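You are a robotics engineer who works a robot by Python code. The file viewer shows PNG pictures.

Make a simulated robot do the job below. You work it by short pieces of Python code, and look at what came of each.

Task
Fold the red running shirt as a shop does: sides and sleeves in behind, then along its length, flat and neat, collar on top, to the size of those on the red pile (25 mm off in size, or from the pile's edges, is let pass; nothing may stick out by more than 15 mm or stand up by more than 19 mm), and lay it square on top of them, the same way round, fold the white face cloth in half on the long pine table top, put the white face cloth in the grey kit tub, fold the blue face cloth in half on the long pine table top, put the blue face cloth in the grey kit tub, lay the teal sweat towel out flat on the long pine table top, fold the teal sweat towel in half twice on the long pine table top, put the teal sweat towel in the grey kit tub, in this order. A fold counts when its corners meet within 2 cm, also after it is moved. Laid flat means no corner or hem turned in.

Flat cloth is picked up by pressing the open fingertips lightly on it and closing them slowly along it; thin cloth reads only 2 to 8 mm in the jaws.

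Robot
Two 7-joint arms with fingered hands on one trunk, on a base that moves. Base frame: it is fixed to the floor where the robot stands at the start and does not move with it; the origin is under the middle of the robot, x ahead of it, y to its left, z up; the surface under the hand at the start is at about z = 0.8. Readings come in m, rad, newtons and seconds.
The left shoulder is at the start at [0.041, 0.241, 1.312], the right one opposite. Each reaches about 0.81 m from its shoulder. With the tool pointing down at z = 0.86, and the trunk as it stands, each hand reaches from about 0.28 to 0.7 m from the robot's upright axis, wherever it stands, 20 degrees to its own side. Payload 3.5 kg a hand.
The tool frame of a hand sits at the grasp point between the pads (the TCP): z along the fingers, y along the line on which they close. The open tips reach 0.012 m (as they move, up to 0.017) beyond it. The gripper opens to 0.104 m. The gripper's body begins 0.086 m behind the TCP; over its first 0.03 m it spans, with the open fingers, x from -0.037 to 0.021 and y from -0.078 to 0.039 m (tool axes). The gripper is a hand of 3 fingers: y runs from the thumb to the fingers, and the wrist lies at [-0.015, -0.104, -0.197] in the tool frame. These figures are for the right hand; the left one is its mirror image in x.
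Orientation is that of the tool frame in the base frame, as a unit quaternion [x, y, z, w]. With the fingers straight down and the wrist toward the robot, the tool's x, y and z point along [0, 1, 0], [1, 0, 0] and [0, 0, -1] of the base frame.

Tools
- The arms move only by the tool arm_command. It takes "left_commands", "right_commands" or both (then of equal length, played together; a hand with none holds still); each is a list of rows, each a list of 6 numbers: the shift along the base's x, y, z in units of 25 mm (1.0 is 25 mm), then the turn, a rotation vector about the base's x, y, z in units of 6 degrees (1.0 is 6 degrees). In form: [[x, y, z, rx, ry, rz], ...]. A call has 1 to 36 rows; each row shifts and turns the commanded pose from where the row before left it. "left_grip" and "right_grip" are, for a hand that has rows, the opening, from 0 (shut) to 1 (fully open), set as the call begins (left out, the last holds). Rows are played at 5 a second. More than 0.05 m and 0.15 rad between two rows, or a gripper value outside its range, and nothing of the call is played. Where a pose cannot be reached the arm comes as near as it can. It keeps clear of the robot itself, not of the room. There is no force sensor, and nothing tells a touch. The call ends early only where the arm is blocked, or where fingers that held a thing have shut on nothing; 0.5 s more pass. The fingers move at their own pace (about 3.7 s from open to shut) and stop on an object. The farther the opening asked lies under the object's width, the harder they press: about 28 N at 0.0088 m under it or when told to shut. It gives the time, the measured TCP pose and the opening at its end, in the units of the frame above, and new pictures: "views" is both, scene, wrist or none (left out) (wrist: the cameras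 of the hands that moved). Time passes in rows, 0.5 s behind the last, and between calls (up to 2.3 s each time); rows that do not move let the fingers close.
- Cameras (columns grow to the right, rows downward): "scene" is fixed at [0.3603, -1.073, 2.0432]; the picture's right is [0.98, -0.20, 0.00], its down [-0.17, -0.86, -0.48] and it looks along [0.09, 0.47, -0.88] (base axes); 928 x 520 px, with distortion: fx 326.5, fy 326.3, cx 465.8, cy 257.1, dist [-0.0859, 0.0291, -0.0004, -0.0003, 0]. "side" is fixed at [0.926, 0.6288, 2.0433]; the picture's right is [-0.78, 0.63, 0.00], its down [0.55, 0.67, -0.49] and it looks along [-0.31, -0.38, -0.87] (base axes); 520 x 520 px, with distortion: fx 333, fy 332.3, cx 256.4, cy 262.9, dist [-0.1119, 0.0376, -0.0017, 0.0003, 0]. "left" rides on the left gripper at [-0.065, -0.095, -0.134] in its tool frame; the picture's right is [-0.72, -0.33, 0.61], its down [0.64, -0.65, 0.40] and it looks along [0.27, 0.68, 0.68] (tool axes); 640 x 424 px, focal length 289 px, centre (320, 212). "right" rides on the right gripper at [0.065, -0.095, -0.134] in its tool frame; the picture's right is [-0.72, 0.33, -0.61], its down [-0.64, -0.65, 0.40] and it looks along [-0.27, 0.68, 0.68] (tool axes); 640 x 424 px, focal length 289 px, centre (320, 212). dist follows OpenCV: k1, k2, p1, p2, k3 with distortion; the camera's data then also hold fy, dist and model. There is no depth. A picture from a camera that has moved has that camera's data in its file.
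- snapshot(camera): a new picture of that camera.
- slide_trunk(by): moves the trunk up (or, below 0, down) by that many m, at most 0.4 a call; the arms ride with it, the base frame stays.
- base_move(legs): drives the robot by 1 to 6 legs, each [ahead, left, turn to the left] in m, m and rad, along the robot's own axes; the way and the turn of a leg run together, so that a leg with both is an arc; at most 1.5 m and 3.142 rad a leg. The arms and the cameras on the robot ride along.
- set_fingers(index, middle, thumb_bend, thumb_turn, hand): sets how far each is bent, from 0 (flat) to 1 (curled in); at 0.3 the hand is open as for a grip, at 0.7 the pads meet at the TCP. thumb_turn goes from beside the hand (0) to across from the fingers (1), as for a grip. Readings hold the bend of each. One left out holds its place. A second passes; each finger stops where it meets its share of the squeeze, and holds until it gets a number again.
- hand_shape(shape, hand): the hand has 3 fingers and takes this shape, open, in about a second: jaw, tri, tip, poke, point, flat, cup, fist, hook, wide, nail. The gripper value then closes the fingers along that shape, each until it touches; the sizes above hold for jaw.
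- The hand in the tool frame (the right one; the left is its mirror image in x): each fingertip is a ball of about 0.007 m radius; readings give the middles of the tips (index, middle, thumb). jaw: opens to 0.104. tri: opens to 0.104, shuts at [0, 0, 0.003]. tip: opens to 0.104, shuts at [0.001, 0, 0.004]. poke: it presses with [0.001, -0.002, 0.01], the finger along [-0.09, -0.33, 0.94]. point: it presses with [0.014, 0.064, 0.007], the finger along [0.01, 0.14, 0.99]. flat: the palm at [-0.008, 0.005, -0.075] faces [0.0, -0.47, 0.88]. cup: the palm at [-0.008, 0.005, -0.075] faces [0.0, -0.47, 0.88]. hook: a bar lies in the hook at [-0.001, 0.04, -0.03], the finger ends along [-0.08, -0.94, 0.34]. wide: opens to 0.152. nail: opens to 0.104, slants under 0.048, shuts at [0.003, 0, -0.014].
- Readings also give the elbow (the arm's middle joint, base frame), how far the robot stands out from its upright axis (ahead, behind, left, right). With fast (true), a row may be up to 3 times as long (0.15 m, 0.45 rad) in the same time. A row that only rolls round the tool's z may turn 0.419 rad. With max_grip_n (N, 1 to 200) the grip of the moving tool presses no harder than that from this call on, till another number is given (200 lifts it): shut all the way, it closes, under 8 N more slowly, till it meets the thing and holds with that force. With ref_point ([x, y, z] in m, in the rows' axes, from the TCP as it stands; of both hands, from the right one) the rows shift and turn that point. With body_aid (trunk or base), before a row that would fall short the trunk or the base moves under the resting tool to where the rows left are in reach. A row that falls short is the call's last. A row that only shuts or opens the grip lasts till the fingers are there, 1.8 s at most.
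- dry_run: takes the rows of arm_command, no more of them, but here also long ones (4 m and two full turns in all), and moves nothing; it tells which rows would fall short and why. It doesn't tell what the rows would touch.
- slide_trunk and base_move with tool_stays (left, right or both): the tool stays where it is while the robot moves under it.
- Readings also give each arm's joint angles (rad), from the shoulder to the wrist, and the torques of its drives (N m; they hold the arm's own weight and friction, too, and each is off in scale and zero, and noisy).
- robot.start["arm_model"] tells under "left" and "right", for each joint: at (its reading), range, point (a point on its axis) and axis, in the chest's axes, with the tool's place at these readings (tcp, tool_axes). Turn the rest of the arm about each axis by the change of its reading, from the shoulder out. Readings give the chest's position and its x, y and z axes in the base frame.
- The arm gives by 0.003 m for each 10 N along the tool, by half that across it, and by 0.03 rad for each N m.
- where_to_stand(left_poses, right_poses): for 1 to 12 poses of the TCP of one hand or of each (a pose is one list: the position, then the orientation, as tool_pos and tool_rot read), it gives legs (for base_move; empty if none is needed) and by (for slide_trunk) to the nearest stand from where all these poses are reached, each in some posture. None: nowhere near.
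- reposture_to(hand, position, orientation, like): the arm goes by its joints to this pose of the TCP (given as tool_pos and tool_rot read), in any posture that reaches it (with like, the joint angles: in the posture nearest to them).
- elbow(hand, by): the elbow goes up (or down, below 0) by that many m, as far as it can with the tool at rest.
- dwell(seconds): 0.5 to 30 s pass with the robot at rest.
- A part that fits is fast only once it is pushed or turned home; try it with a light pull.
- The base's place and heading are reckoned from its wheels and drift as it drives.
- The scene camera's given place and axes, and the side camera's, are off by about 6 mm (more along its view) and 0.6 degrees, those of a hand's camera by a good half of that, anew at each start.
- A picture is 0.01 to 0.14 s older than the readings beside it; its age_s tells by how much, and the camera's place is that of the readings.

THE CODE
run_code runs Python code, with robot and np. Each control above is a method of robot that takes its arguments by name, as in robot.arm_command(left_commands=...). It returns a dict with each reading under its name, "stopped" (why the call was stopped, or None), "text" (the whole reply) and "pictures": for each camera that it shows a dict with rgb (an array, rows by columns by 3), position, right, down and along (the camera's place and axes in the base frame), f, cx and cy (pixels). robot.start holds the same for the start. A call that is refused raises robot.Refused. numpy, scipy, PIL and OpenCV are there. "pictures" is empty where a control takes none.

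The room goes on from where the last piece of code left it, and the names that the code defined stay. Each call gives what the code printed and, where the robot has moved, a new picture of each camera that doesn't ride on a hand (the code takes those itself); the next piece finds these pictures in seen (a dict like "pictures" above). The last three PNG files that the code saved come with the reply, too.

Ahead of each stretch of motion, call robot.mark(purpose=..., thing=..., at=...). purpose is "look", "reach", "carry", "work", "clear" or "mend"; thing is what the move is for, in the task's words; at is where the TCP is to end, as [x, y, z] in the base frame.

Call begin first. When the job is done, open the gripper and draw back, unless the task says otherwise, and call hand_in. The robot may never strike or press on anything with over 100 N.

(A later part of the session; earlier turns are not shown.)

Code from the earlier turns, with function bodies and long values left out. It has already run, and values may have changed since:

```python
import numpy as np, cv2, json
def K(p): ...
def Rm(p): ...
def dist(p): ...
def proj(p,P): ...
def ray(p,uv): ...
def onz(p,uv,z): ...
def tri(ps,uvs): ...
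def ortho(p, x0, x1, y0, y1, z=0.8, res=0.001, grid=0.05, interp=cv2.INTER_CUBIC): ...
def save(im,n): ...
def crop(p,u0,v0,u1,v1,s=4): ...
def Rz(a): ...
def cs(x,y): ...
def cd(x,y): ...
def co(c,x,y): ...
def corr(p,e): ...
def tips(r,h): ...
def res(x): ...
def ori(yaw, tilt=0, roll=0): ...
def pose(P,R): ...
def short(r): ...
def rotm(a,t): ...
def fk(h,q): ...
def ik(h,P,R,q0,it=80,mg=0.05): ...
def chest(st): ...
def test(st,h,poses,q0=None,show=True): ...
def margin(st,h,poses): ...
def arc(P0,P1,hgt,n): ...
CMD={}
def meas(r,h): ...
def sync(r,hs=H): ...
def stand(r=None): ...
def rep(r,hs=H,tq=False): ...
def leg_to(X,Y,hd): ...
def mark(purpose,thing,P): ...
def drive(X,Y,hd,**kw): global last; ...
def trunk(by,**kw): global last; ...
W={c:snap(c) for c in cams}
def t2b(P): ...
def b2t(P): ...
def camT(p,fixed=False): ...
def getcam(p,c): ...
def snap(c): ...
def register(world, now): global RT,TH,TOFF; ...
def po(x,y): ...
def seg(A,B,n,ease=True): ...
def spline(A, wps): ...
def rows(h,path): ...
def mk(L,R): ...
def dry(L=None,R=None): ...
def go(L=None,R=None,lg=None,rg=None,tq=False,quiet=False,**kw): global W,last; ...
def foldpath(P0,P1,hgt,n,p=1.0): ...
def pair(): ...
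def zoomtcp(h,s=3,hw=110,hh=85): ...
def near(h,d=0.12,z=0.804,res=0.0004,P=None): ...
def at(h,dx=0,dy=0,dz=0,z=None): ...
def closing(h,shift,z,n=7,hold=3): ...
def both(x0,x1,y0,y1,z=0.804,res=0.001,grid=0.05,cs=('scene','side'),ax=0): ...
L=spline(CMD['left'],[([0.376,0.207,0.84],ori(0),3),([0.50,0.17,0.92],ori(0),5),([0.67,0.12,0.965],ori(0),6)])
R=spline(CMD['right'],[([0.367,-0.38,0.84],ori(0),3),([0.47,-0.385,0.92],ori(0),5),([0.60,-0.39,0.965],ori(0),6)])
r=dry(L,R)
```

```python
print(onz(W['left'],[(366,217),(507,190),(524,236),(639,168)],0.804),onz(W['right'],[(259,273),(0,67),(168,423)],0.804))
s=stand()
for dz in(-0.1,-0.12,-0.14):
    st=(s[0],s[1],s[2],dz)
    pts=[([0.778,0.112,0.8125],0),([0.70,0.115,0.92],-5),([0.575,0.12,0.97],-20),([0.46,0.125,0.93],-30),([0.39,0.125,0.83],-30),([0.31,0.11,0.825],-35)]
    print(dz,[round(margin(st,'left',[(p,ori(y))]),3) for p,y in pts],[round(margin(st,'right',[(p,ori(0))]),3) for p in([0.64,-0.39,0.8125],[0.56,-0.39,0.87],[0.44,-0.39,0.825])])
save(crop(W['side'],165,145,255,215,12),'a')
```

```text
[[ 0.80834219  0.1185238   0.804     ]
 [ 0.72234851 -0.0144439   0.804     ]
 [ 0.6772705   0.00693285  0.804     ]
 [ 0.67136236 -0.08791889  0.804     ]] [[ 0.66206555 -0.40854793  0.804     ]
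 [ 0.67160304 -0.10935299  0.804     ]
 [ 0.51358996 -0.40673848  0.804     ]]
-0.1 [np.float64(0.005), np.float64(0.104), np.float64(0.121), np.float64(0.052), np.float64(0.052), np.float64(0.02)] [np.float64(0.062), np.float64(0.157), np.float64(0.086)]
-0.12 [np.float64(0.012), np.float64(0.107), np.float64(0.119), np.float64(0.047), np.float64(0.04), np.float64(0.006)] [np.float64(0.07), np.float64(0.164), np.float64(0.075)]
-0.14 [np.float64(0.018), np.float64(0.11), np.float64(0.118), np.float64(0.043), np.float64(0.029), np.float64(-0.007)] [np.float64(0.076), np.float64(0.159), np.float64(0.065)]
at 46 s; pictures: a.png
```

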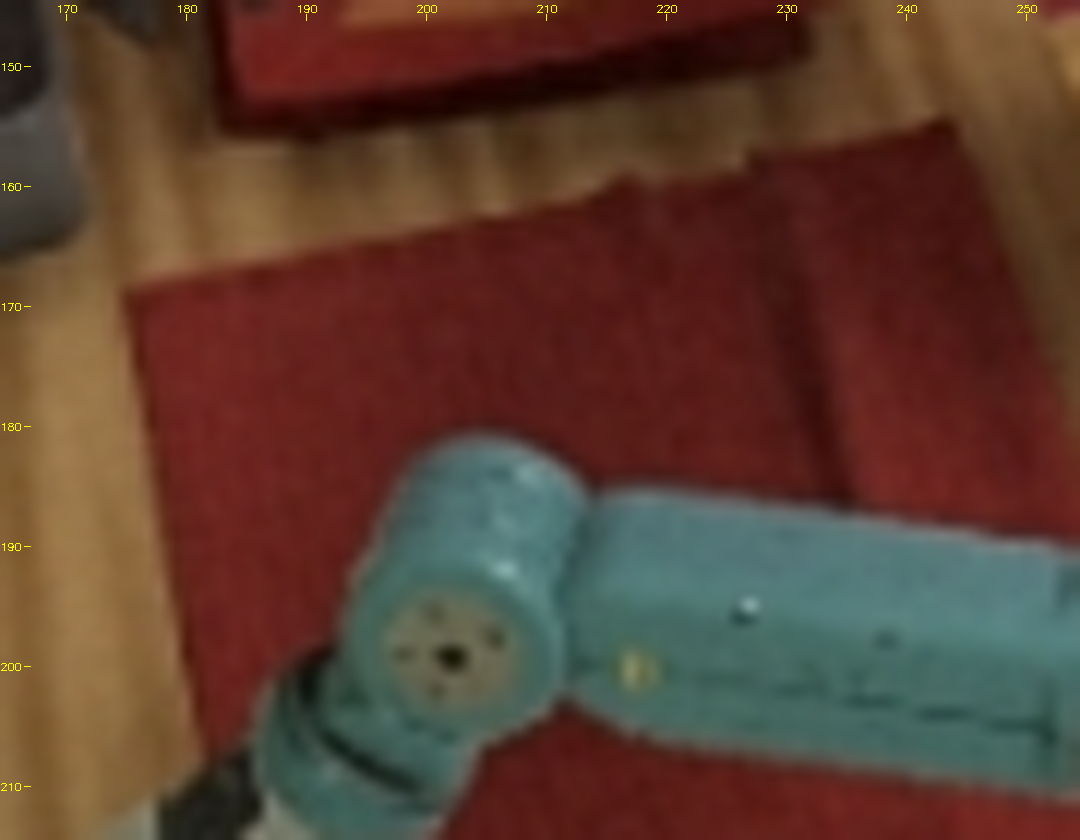

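```python
mark('reach','red running shirt',[0.776,0.117,0.8135])
trunk(-0.125)
L=spline(CMD['left'],[([0.772,0.1165,0.832],ori(0),6),([0.776,0.117,0.8135],ori(0),4)])
R=spline(CMD['right'],[([0.634,-0.388,0.832],ori(0),6),([0.636,-0.388,0.8138],ori(0),4)])
r=dry(L,R)
if 'fall short' not in r['text']:
    go(L,R,views='wrist',tq=True)
    save(np.hstack([zoomtcp('left'),zoomtcp('right')]),'a');save(np.hstack([near('left'),near('right')]),'b')
```

```text
t 47.9 stopped None stand [  0.067  -0.22  -10.329  -0.125]
  left [0.6697 0.1198 0.8414] d(mm) [0. 0. 0.] drot [0. 0. 0.] w 0.0322 tipz [0.8301 0.8302 0.8314] q [ 0.43  0.92 -0.23  1.67  0.69 -1.13  0.45]
  right [ 0.6    -0.391   0.8408] d(mm) [0. 0. 0.] drot [0. 0. 0.] w 0.0296 tipz [0.8299 0.8299 0.8308] q [ 0.82  0.29 -0.83  1.66  0.3  -1.4   0.67]
[0.0177, -0.2594, 1.1881] [[0.8354, -0.5311, -0.1417], [0.5365, 0.8439, 0.0001], [0.1196, -0.0761, 0.9899]]
every row is in reach
left fingertips at the last pose, as now bent (base frame): [[0.777, -0.201, 0.808], [0.783, -0.185, 0.808], [0.736, -0.178, 0.809]]
right fingertips at the last pose, as now bent (base frame): [[0.462, -0.605, 0.809], [0.455, -0.621, 0.809], [0.417, -0.594, 0.81]]
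t 50.3 stopped None stand [  0.067  -0.22  -10.329  -0.125]
  left [0.7767 0.1167 0.813 ] d(mm) [ 0.7 -0.3 -0.5] drot [-0.1 -0.3 -0.4] w 0.0325 tipz [0.802  0.8019 0.8029] q [ 0.87  0.65 -0.39  1.    0.67 -0.97  0.12]
    tq [15.89, 3.9, 3.69, 4.3, -0.12, 0.46, 0.2] tips [[-0.0063, 0.0216, 0.0041], [0.0112, 0.0216, 0.0042], [-0.0001, -0.0241, 0.003]] bend [0.58, 0.58, 0.57, 1.0]
  right [ 0.6359 -0.3876  0.8138] d(mm) [-0.1  0.4  0. ] drot [-0.2  0.1  0. ] w 0.0296 tipz [0.8028 0.8029 0.8038] q [ 0.86  0.2  -0.84  1.43  0.28 -1.26  0.63]
    tq [10.9, -1.12, 2.66, 4.16, -0.19, 0.24, 0.03] tips [[0.0053, 0.0232, 0.0039], [-0.0103, 0.0213, 0.0039], [0.0004, -0.0222, 0.003]] bend [0.58, 0.58, 0.58, 1.0]
at 50 s; pictures: scene, side, a.png, b.png
```

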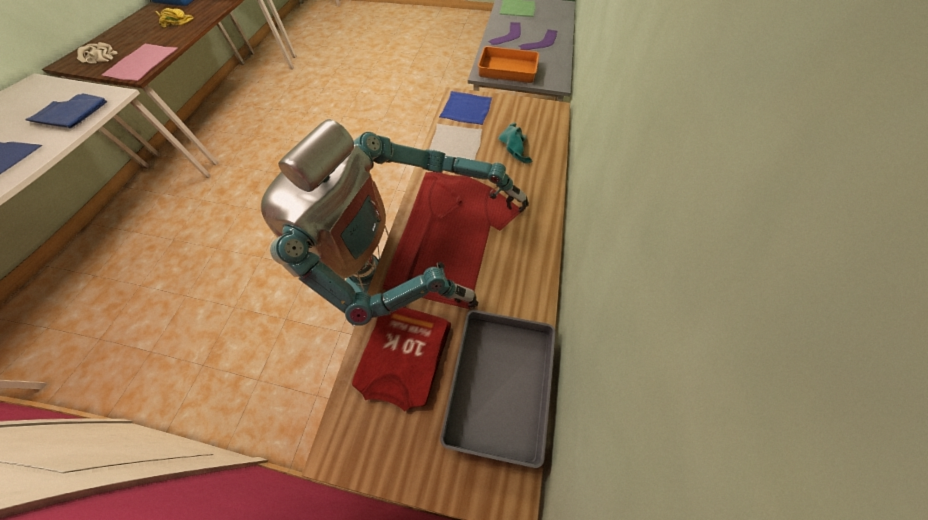

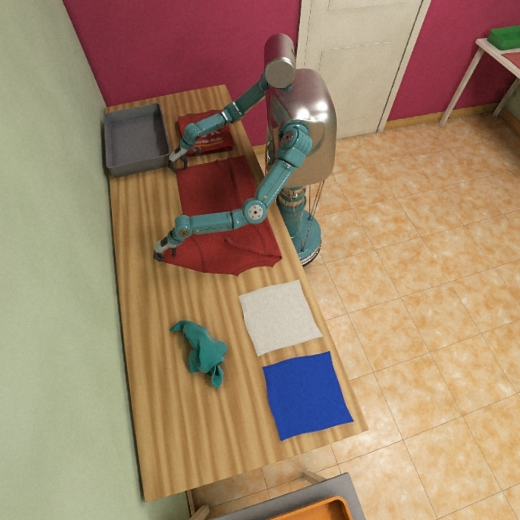

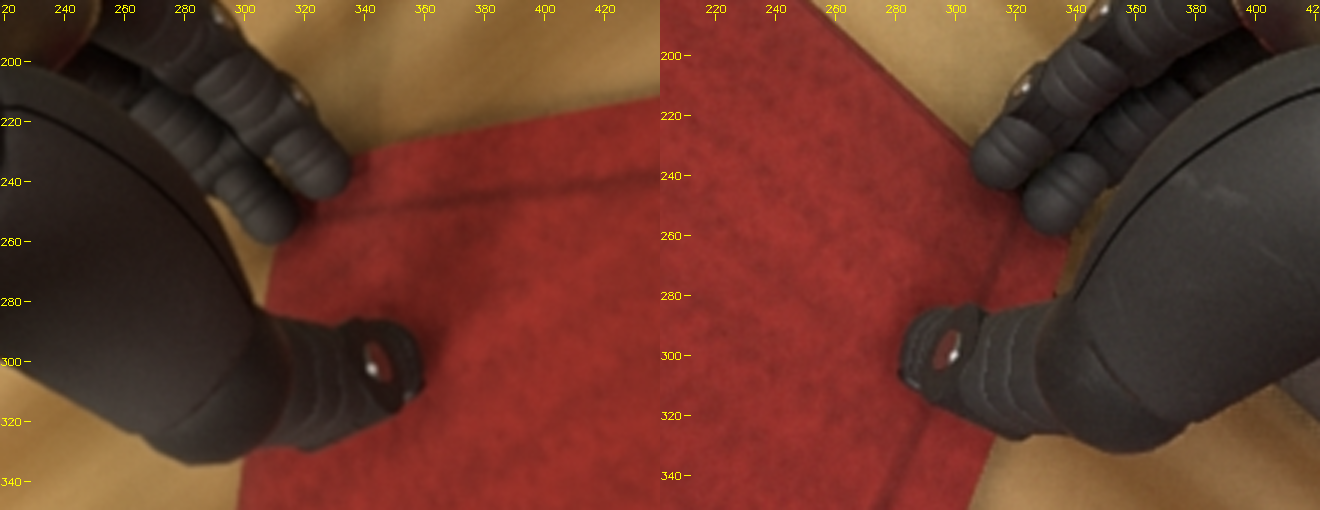

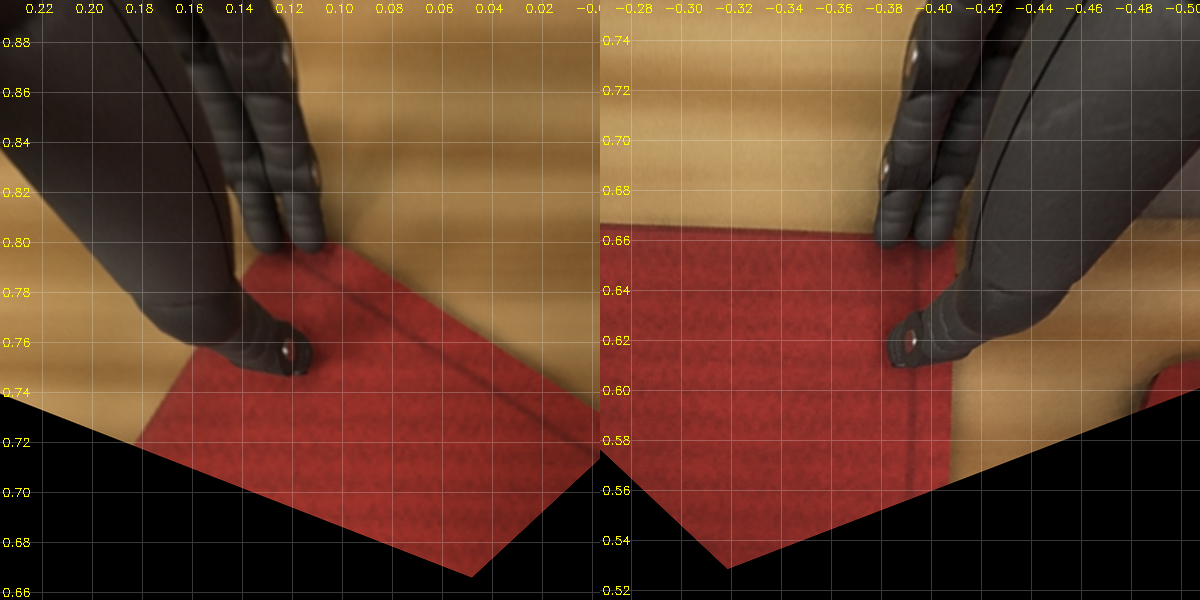

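```python
mark('work','red running shirt',[0.764,0.117,0.812])
go(closing('left',-0.012,0.8117,n=4,hold=3),closing('right',-0.002,0.812,n=4,hold=3),lg=0,rg=0,tq=True,views='wrist')
z1=np.hstack([zoomtcp('left'),zoomtcp('right')])
mark('work','red running shirt',[0.745,0.117,0.86])
go(seg(CMD['left'],([0.748,0.117,0.862],ori(-3)),5),seg(CMD['right'],([0.632,-0.388,0.836],ori(0)),5),views='both');W['side']=snap('side')
save(np.vstack([z1,np.hstack([zoomtcp('left'),zoomtcp('right')])]),'a');save(both(0.2,0.9,-0.48,0.36,ax=1,res=0.0011),'b');save(pair(),'c')
```

```text
t 52.4 stopped None stand [  0.067  -0.22  -10.443  -0.125]
  left [0.7644 0.1164 0.8136] d(mm) [ 0.4 -0.6  1.9] drot [-0.3 -0.4 -0.4] w 0.0 tipz [0.8028 0.8031 0.8025] q [ 0.81  0.68 -0.38  1.09  0.66 -0.99  0.16]
    tq [13.1, 3.89, 2.94, 2.82, -0.15, 0.3, 0.08] tips [[-0.006, 0.0018, 0.0038], [0.0096, -0.001, 0.0035], [0.001, -0.0101, 0.004]] bend [0.7, 0.72, 0.7, 1.0]
  right [ 0.6339 -0.3872  0.8143] d(mm) [-0.1  0.8  2.3] drot [-0.2  0.1  0. ] w 0.0 tipz [0.8031 0.8029 0.803 ] q [ 0.86  0.21 -0.84  1.44  0.28 -1.26  0.63]
    tq [8.93, -0.01, 2.03, 2.59, -0.23, 0.26, -0.04] tips [[0.0058, 0.0031, 0.0042], [-0.0102, 0.0053, 0.0044], [0.0001, -0.0109, 0.0043]] bend [0.69, 0.7, 0.7, 1.0]
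t 54.5 stopped None stand [  0.067  -0.22  -10.329  -0.125]
  left [0.7482 0.117  0.8608] d(mm) [ 0.2 -0.  -1.2] drot [-0.  -0.3  0. ] w 0.0 tipz [0.8494 0.8508 0.8499] q [ 0.78  0.77 -0.34  1.29  0.72 -1.13  0.18]
  right [ 0.6321 -0.3878  0.8355] d(mm) [ 0.1  0.2 -0.5] drot [-0.2  0.1  0. ] w 0.0 tipz [0.8236 0.8256 0.8252] q [ 0.88  0.22 -0.83  1.49  0.3  -1.33  0.63]
at 55 s; pictures: scene, side, a.png, b.png, c.png
```

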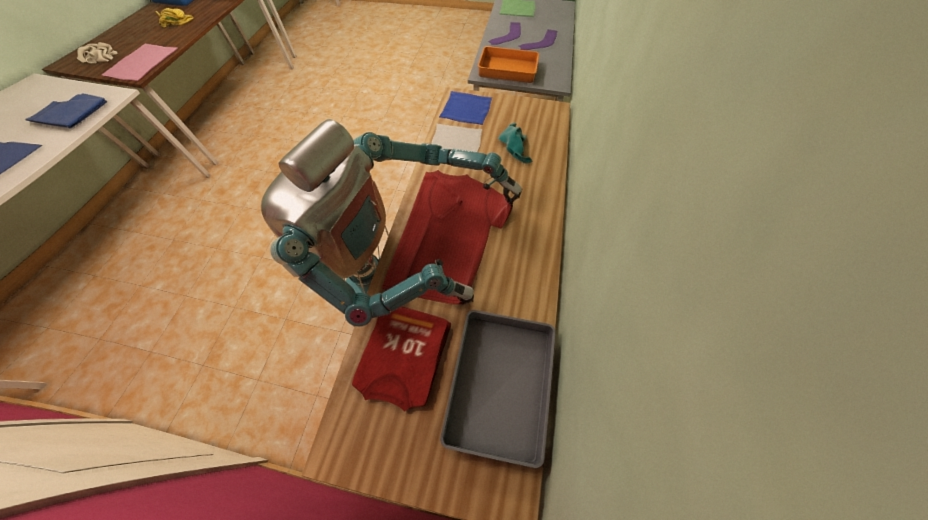

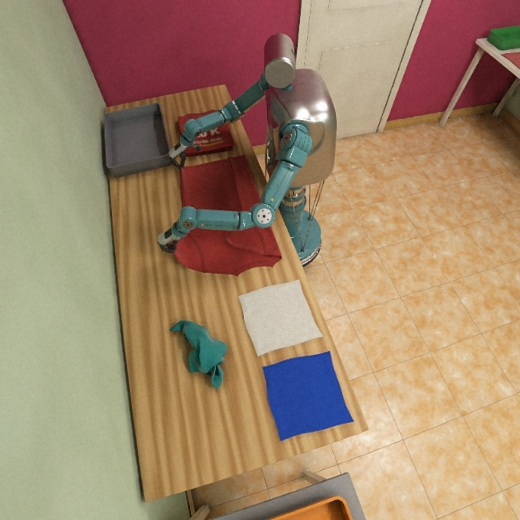

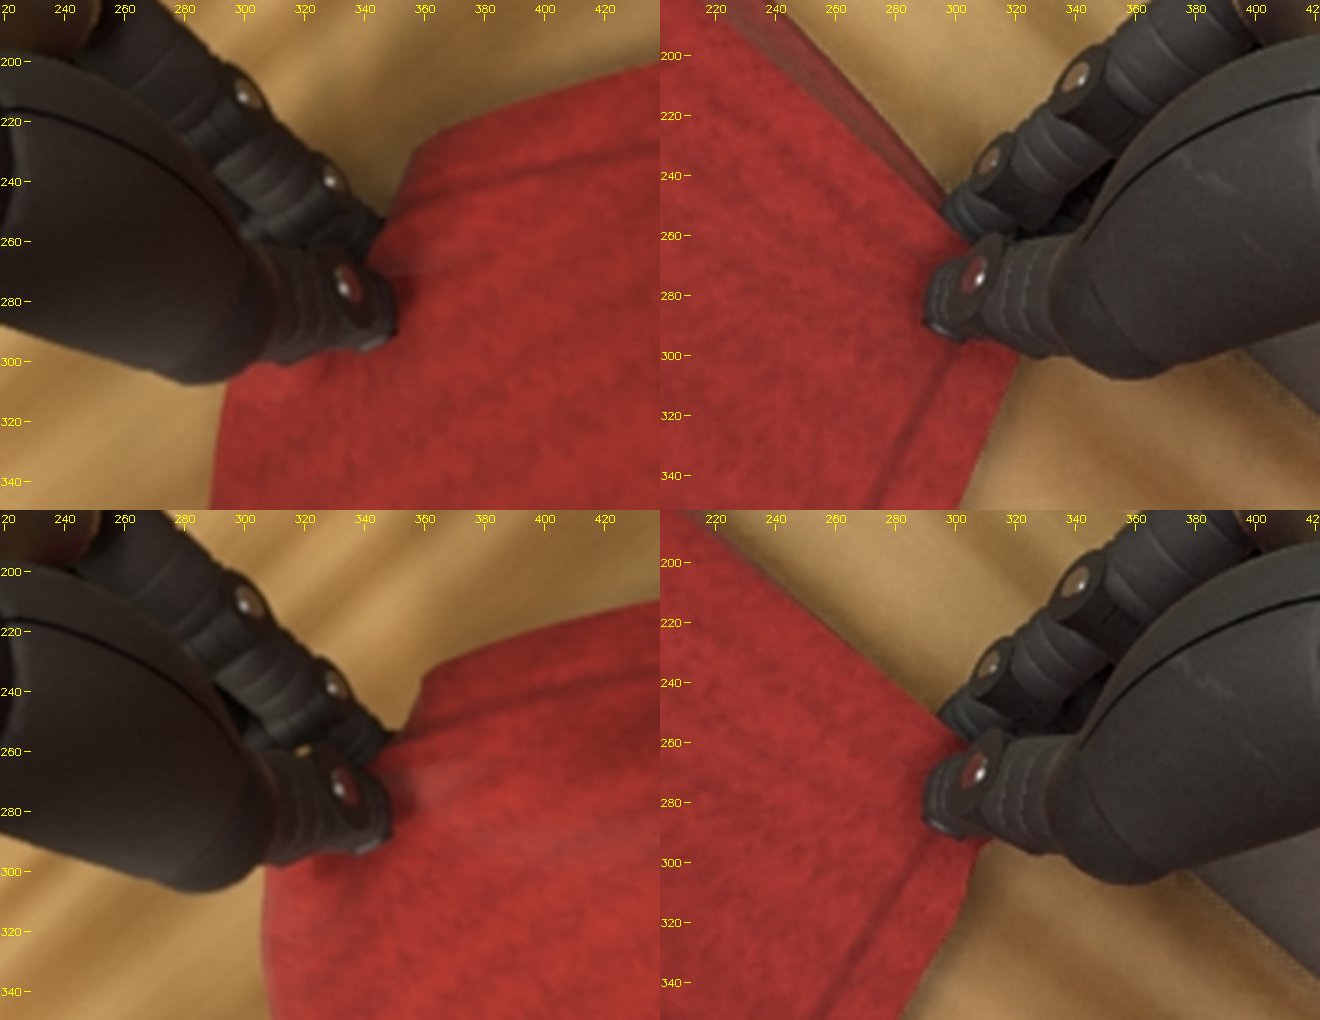

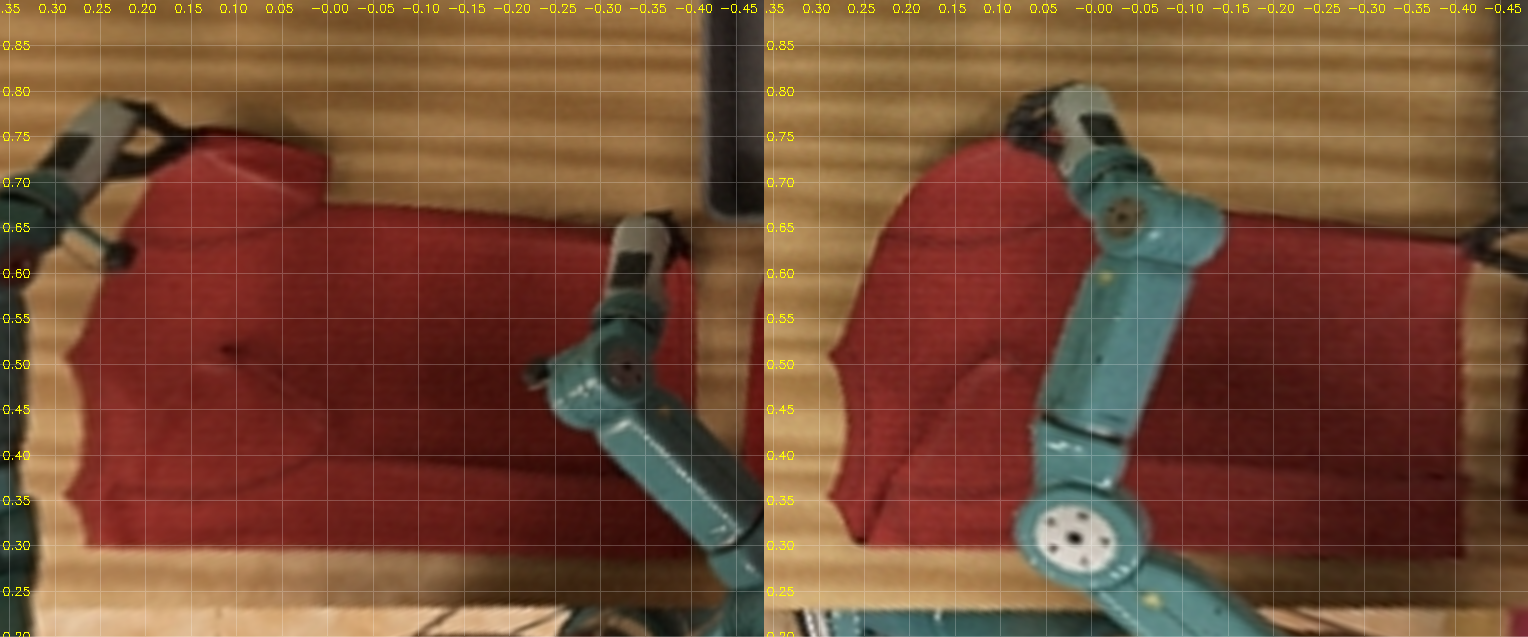

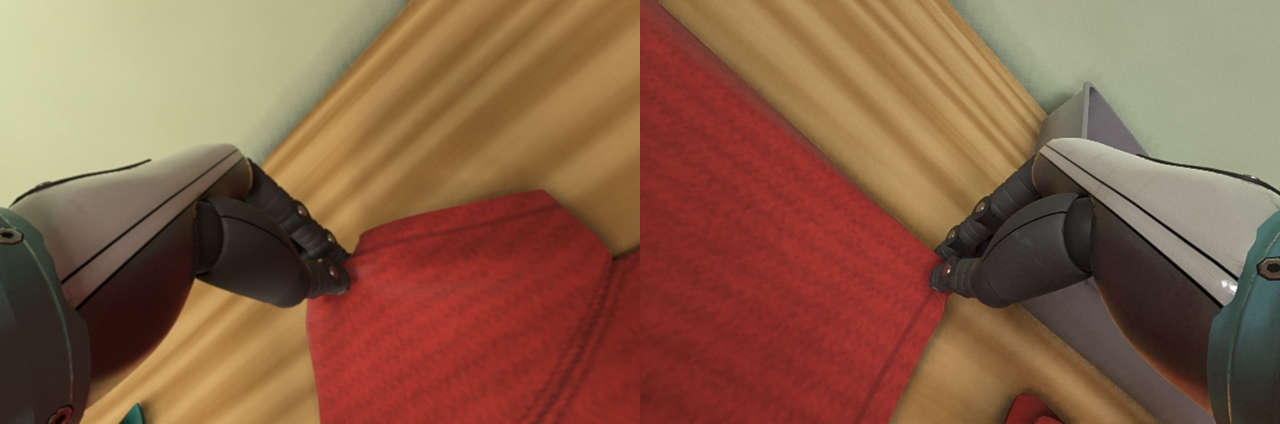

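```python
mark('work','red running shirt',[0.43,0.123,0.878])
L=spline(CMD['left'],[([0.68,0.118,0.93],ori(-8),3),([0.572,0.12,0.968],ori(-16),4),([0.488,0.122,0.942],ori(-24),3),([0.43,0.123,0.878],ori(-28),5)])
R=spline(CMD['right'],[([0.606,-0.388,0.860],ori(0,4),3),([0.565,-0.387,0.872],ori(0,10),4),([0.532,-0.386,0.863],ori(0,15),3),([0.51,-0.386,0.845],ori(0,18),5)])
r=dry(L+[([0.40,0.123,0.83],ori(-30)),([0.42,0.123,0.826],ori(-30)),([0.32,0.11,0.826],ori(-35))],R)
if 'fall short' not in r['text']:
    go(L,R,views='both');W['side']=snap('side')
    save(pair(),'a');save(both(0.2,0.75,-0.48,0.36,ax=1,res=0.0011),'b')
```

```text
every row is in reach
left fingertips at the last pose, as now bent (base frame): [[0.328, -0.028, 0.821], [0.341, -0.015, 0.822], [0.328, -0.015, 0.821]]
right fingertips at the last pose, as now bent (base frame): [[0.33, -0.548, 0.84], [0.322, -0.561, 0.841], [0.316, -0.549, 0.837]]
t 58.0 stopped None stand [  0.067  -0.22  -10.329  -0.125]
  left [0.4304 0.1229 0.8772] d(mm) [ 0.4 -0.1 -0.8] drot [ 0.1 -0.2 -0.2] w 0.0 tipz [0.8658 0.8681 0.8668] q [-0.56  0.61  0.78  2.39  1.13 -1.3  -0.28]
  right [ 0.5097 -0.3856  0.8443] d(mm) [-0.3  0.4 -0.7] drot [-0.1  0.2 -0. ] w 0.0 tipz [0.834  0.8347 0.8306] q [ 0.47  0.49 -0.91  2.16 -0.15 -1.3   0.89]
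at 59 s; pictures: scene, side, a.png, b.png
```

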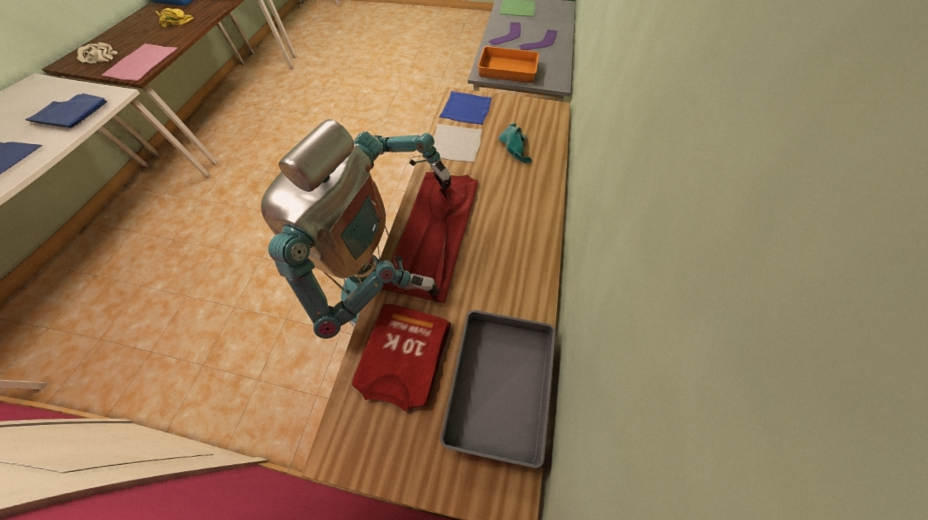

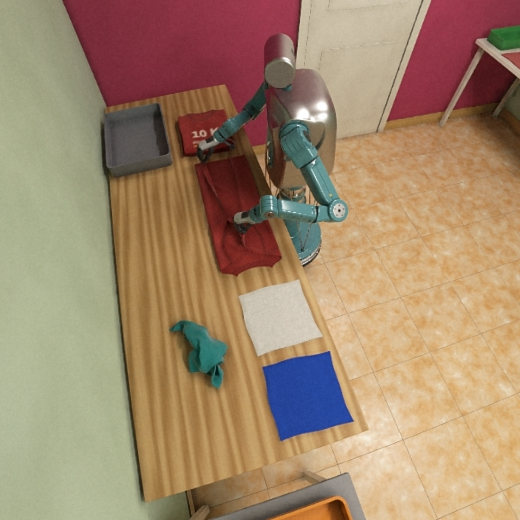

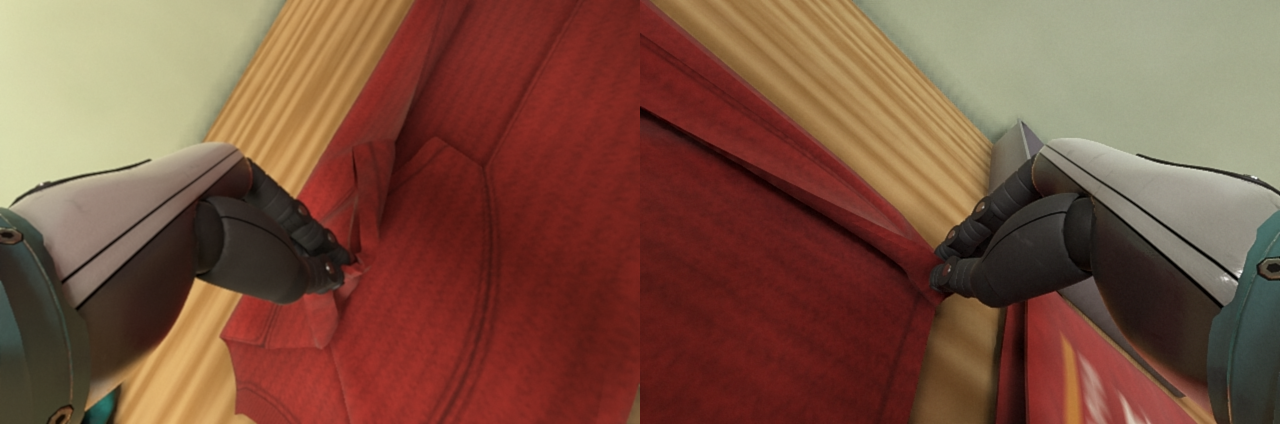

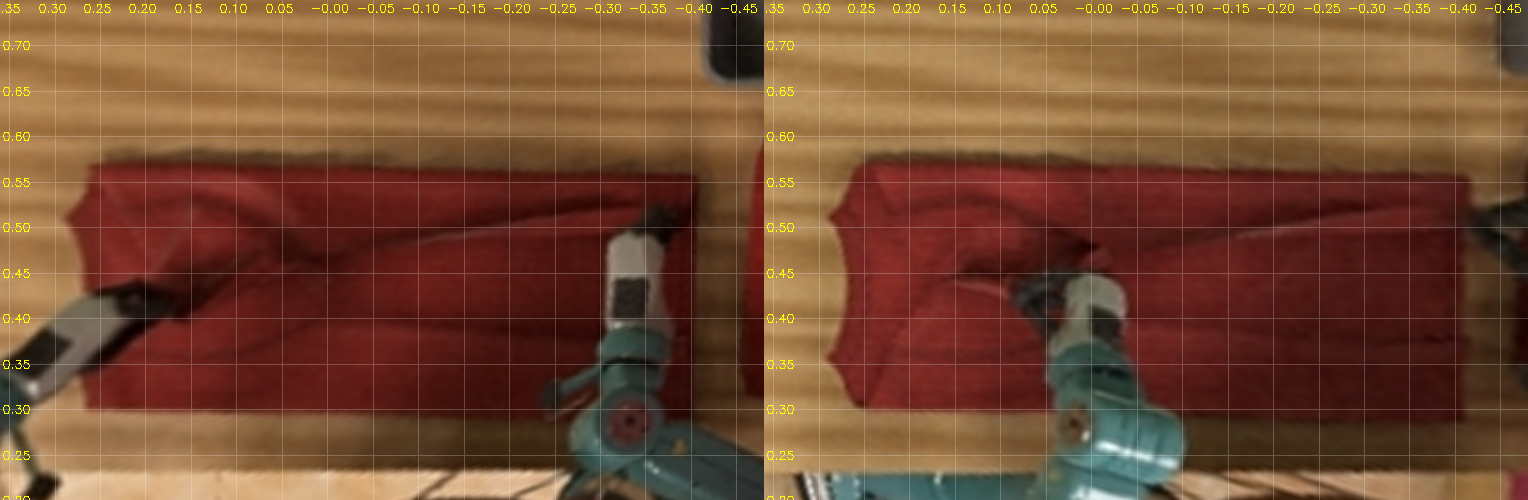

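```python
mark('work','red running shirt',[0.416,0.123,0.836])
go(seg(CMD['left'],([0.414,0.123,0.836],ori(-28)),5),seg(CMD['right'],([0.503,-0.386,0.83],ori(0,18)),5),quiet=True)
mark('clear','red running shirt',[0.44,0.123,0.87])
L=spline(CMD['left'],[([0.408,0.125,0.842],ori(-28),4),([0.44,0.125,0.872],ori(-20,0),4)])
R=spline(CMD['right'],[([0.497,-0.386,0.838],ori(0,14),4),([0.515,-0.386,0.865],ori(0,0),4)])
go(L,R,lg=0.4,rg=0.4,views='both');W['side']=snap('side')
save(pair(),'a');save(both(0.2,0.75,-0.48,0.36,ax=1,res=0.0011),'b');save(np.hstack([near('left',z=0.815,d=0.14,res=0.00045),near('right',z=0.812,d=0.14,res=0.00045)]),'c')
```

```text
t 62.5 stopped None stand [  0.067  -0.22  -10.329  -0.125]
  left [0.4403 0.1247 0.8706] d(mm) [ 0.3 -0.3 -1.4] drot [-0.1 -0.1 -0.2] w 0.0408 tipz [0.8598 0.8596 0.86  ] q [-0.52  0.58  0.73  2.4   1.   -1.31 -0.14]
  right [ 0.5152 -0.3859  0.8641] d(mm) [ 0.2  0.1 -0.9] drot [-0.3 -0.1  0.3] w 0.0429 tipz [0.853  0.8528 0.8544] q [ 0.68  0.38 -0.83  2.06  0.24 -1.62  0.76]
at 62 s; pictures: scene, side, a.png, b.png, c.png
```

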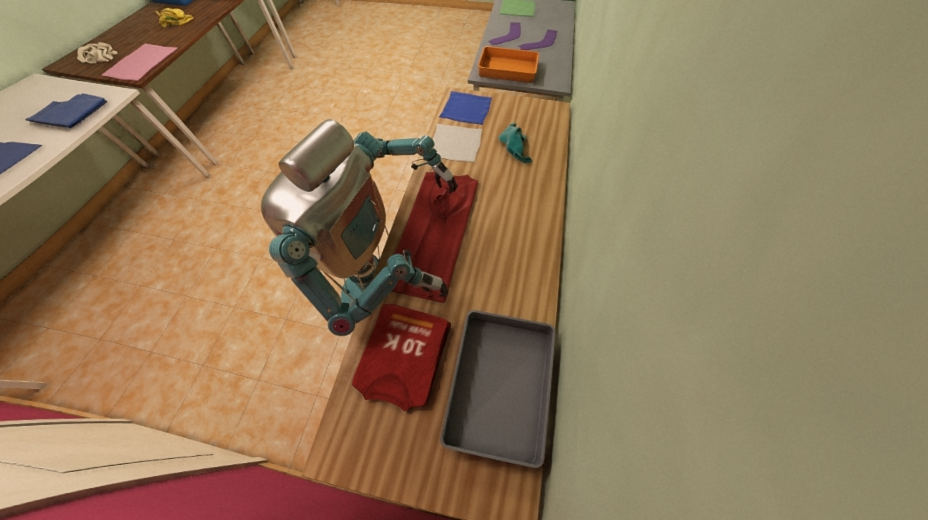

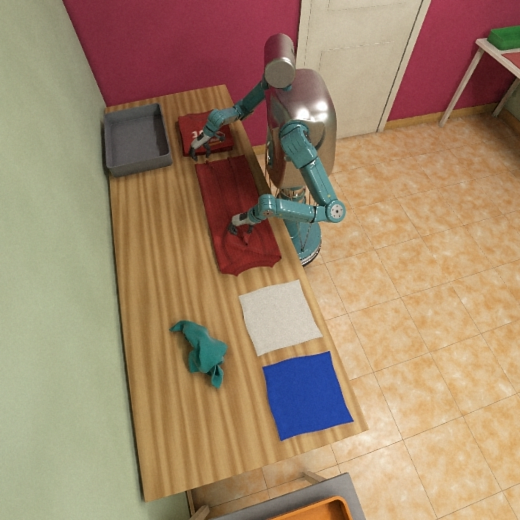

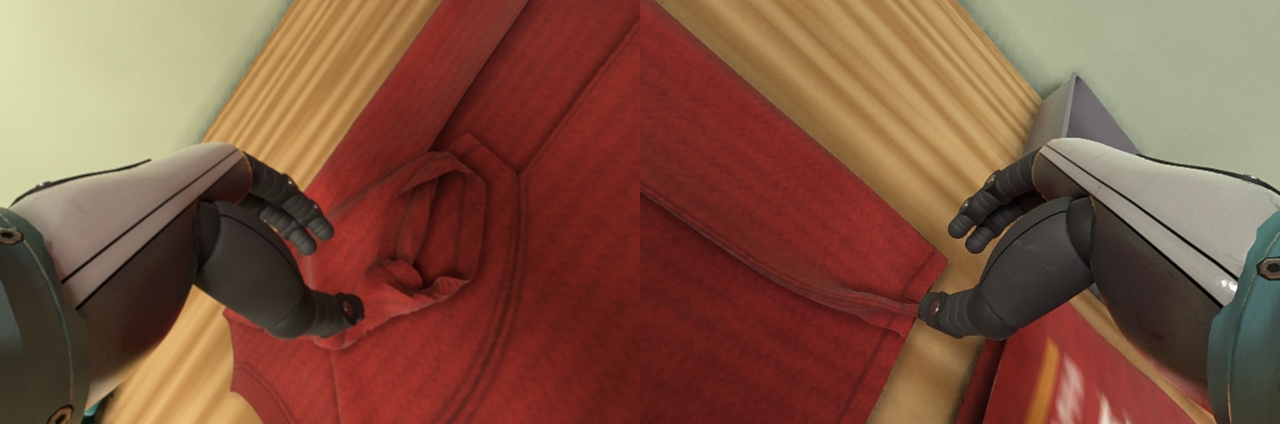

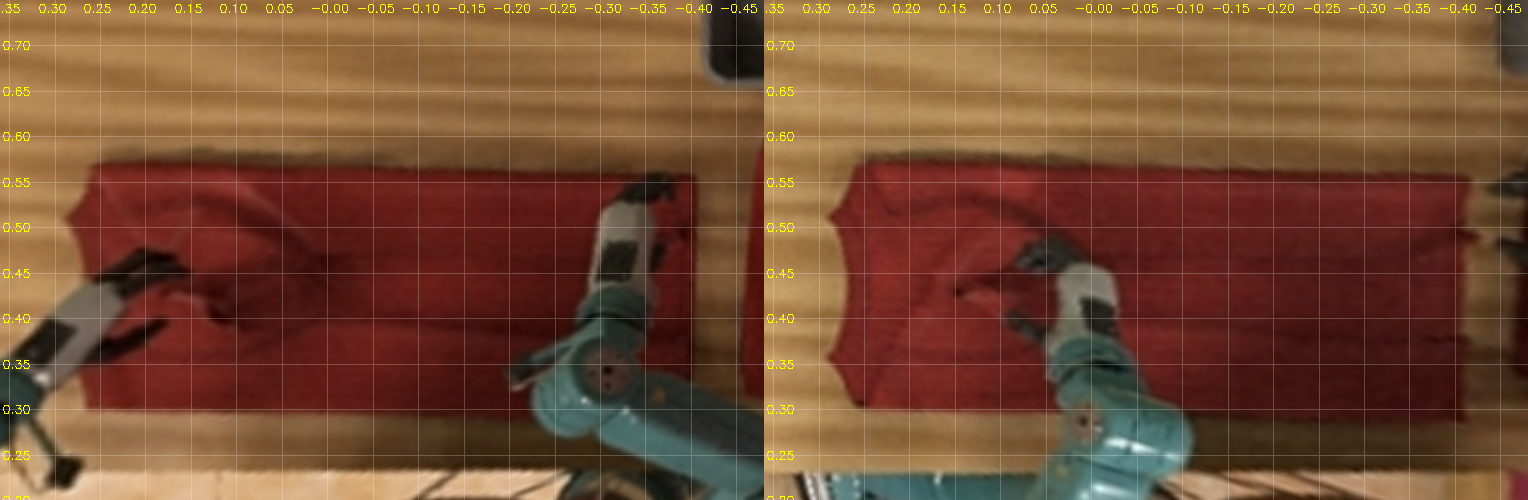

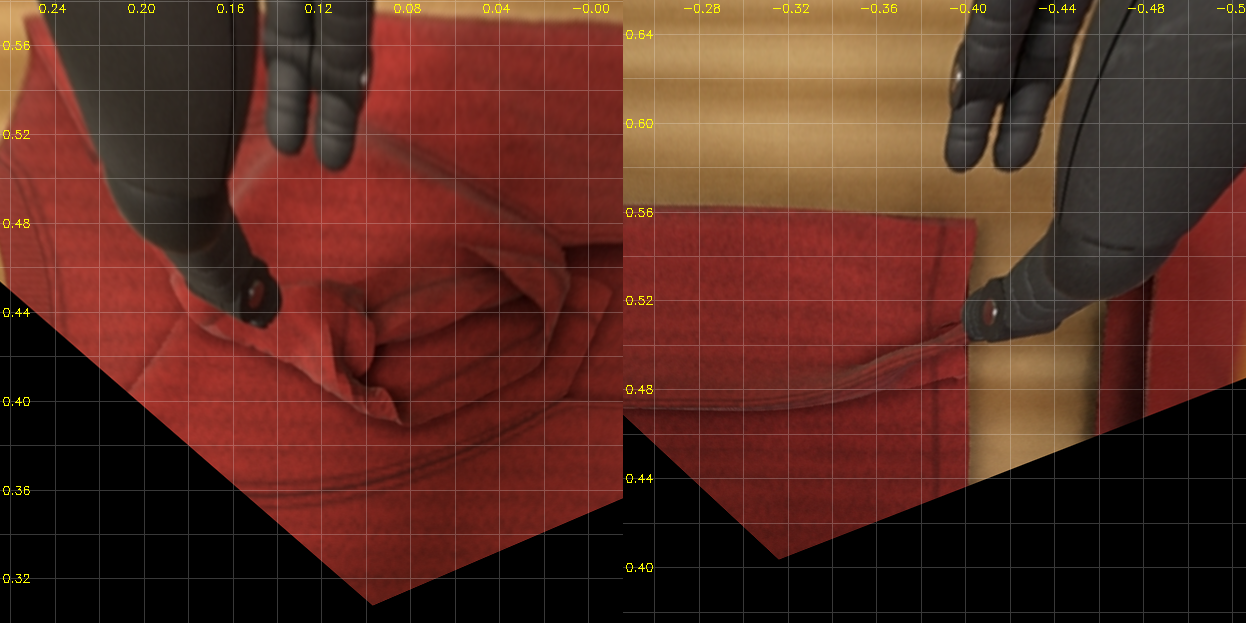

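```python
Wl2=W['left']
def enh(im,g=1.6):
    a=im.astype(float);r=a[...,0];lo,hi=np.percentile(r,[2,98]);return np.clip((a-lo*0.6)*g,0,255).astype(np.uint8)
save(enh(crop(W['left'],280,110,560,390,4)),'a')
save(enh(crop(W['right'],60,180,340,400,4)),'b')
save(enh(np.hstack([crop(W['scene'],420,170,480,230,10),crop(W['side'],205,205,265,265,10)])),'c')
```

```text
at 62 s; pictures: a.png, b.png, c.png
```

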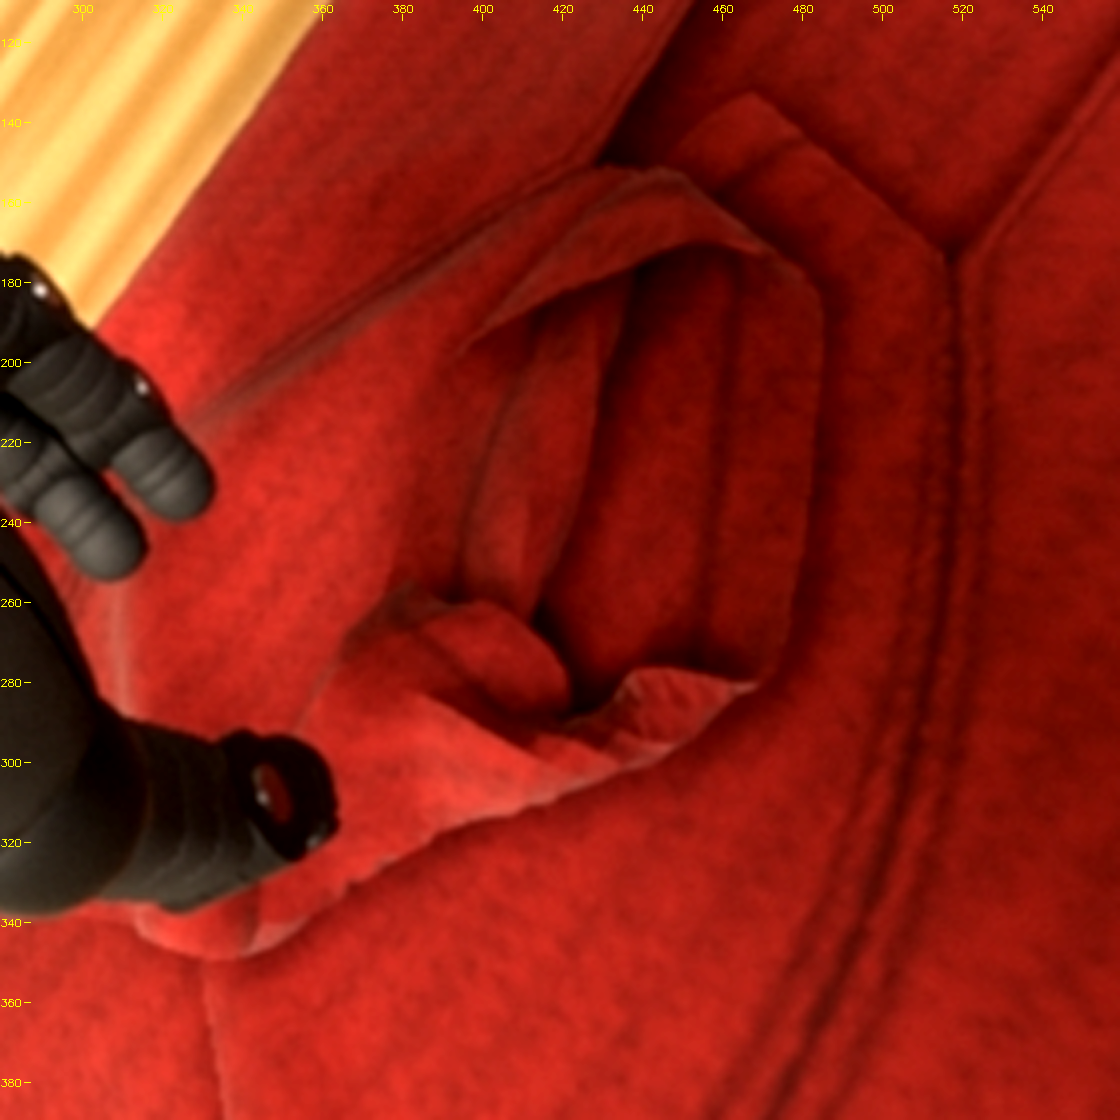

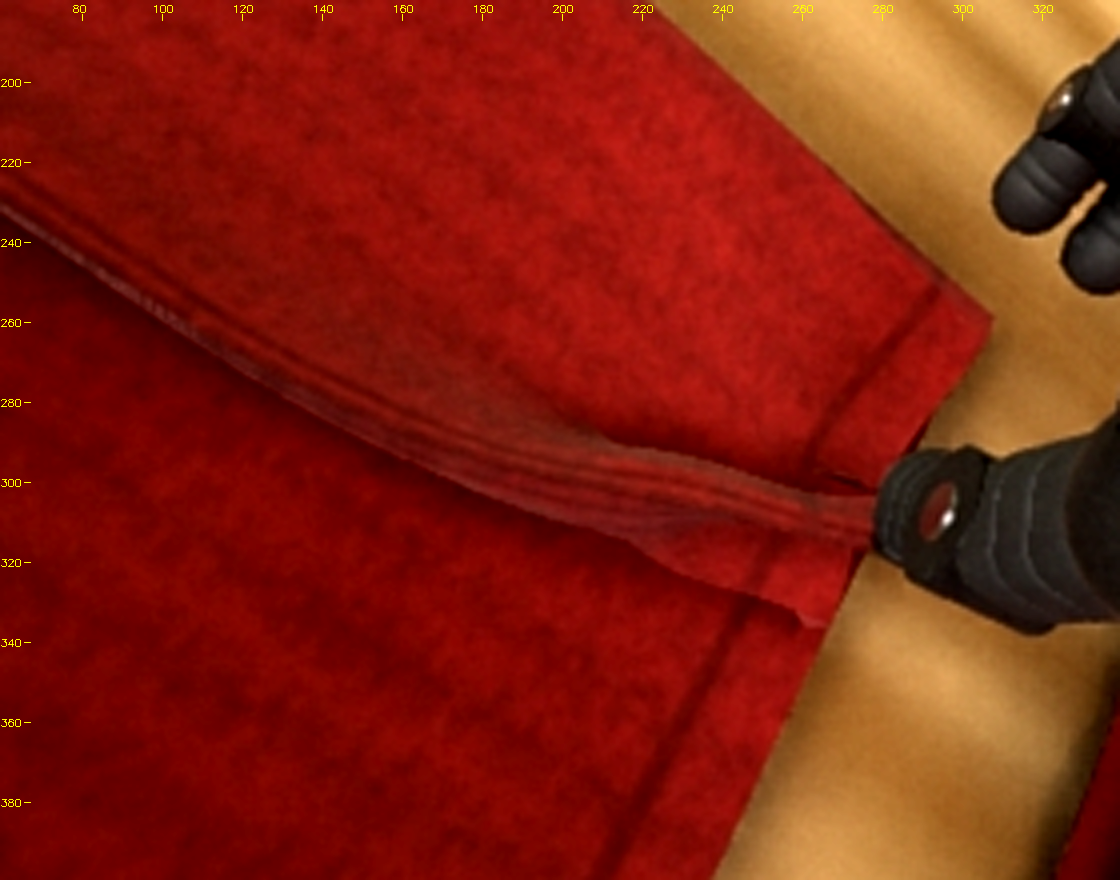

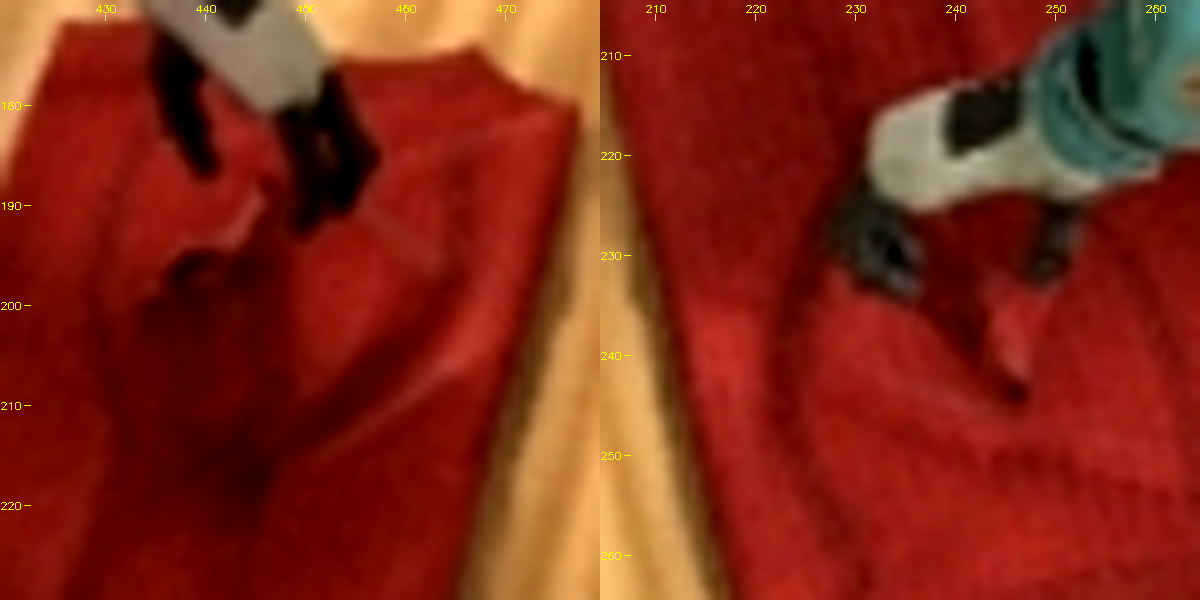

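```python
mark('mend','red running shirt',[0.49,0.097,0.85])
L=seg(CMD['left'],([0.49,0.097,0.852],ori(-68)),8)
R=spline(CMD['right'],[([0.513,-0.388,0.85],ori(0,-6),4),([0.511,-0.39,0.8265],ori(0,-8),4)])
r=dry(L+[([0.49,0.097,0.828],ori(-68)),([0.33,0.097,0.827],ori(-68))],R+[([0.40,-0.39,0.826],ori(0,-8))])
if 'fall short' not in r['text']:
    go(L,R,views='wrist');Wl3=W['left']
    save(pair(),'a')
    save(enh(np.vstack([np.hstack([ortho(w,0.34,0.58,-0.02,0.22,z=z,res=0.0004,grid=0.02) for w in(Wl2,Wl3)]) for z in(0.815,0.83)]),1.4),'b')
```

```text
every row is in reach
left fingertips at the last pose, as now bent (base frame): [[0.331, -0.066, 0.822], [0.348, -0.066, 0.822], [0.337, -0.009, 0.823]]
right fingertips at the last pose, as now bent (base frame): [[0.247, -0.52, 0.817], [0.24, -0.536, 0.817], [0.192, -0.504, 0.826]]
t 64.6 stopped None stand [  0.067  -0.22  -10.329  -0.125]
  left [0.4893 0.0966 0.8509] d(mm) [-0.7 -0.4 -1.1] drot [ 0.   0.  -0.1] w 0.0408 tipz [0.84   0.8399 0.8404] q [-0.22  0.96  0.37  1.96  1.52 -1.31 -0.91]
  right [ 0.5111 -0.3899  0.8255] d(mm) [ 0.1  0.1 -1. ] drot [-0.  -0.1  0.3] w 0.0429 tipz [0.8105 0.8103 0.8199] q [ 0.67  0.36 -0.82  1.93  0.32 -1.61  0.72]
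at 65 s; pictures: scene, side, a.png, b.png
```

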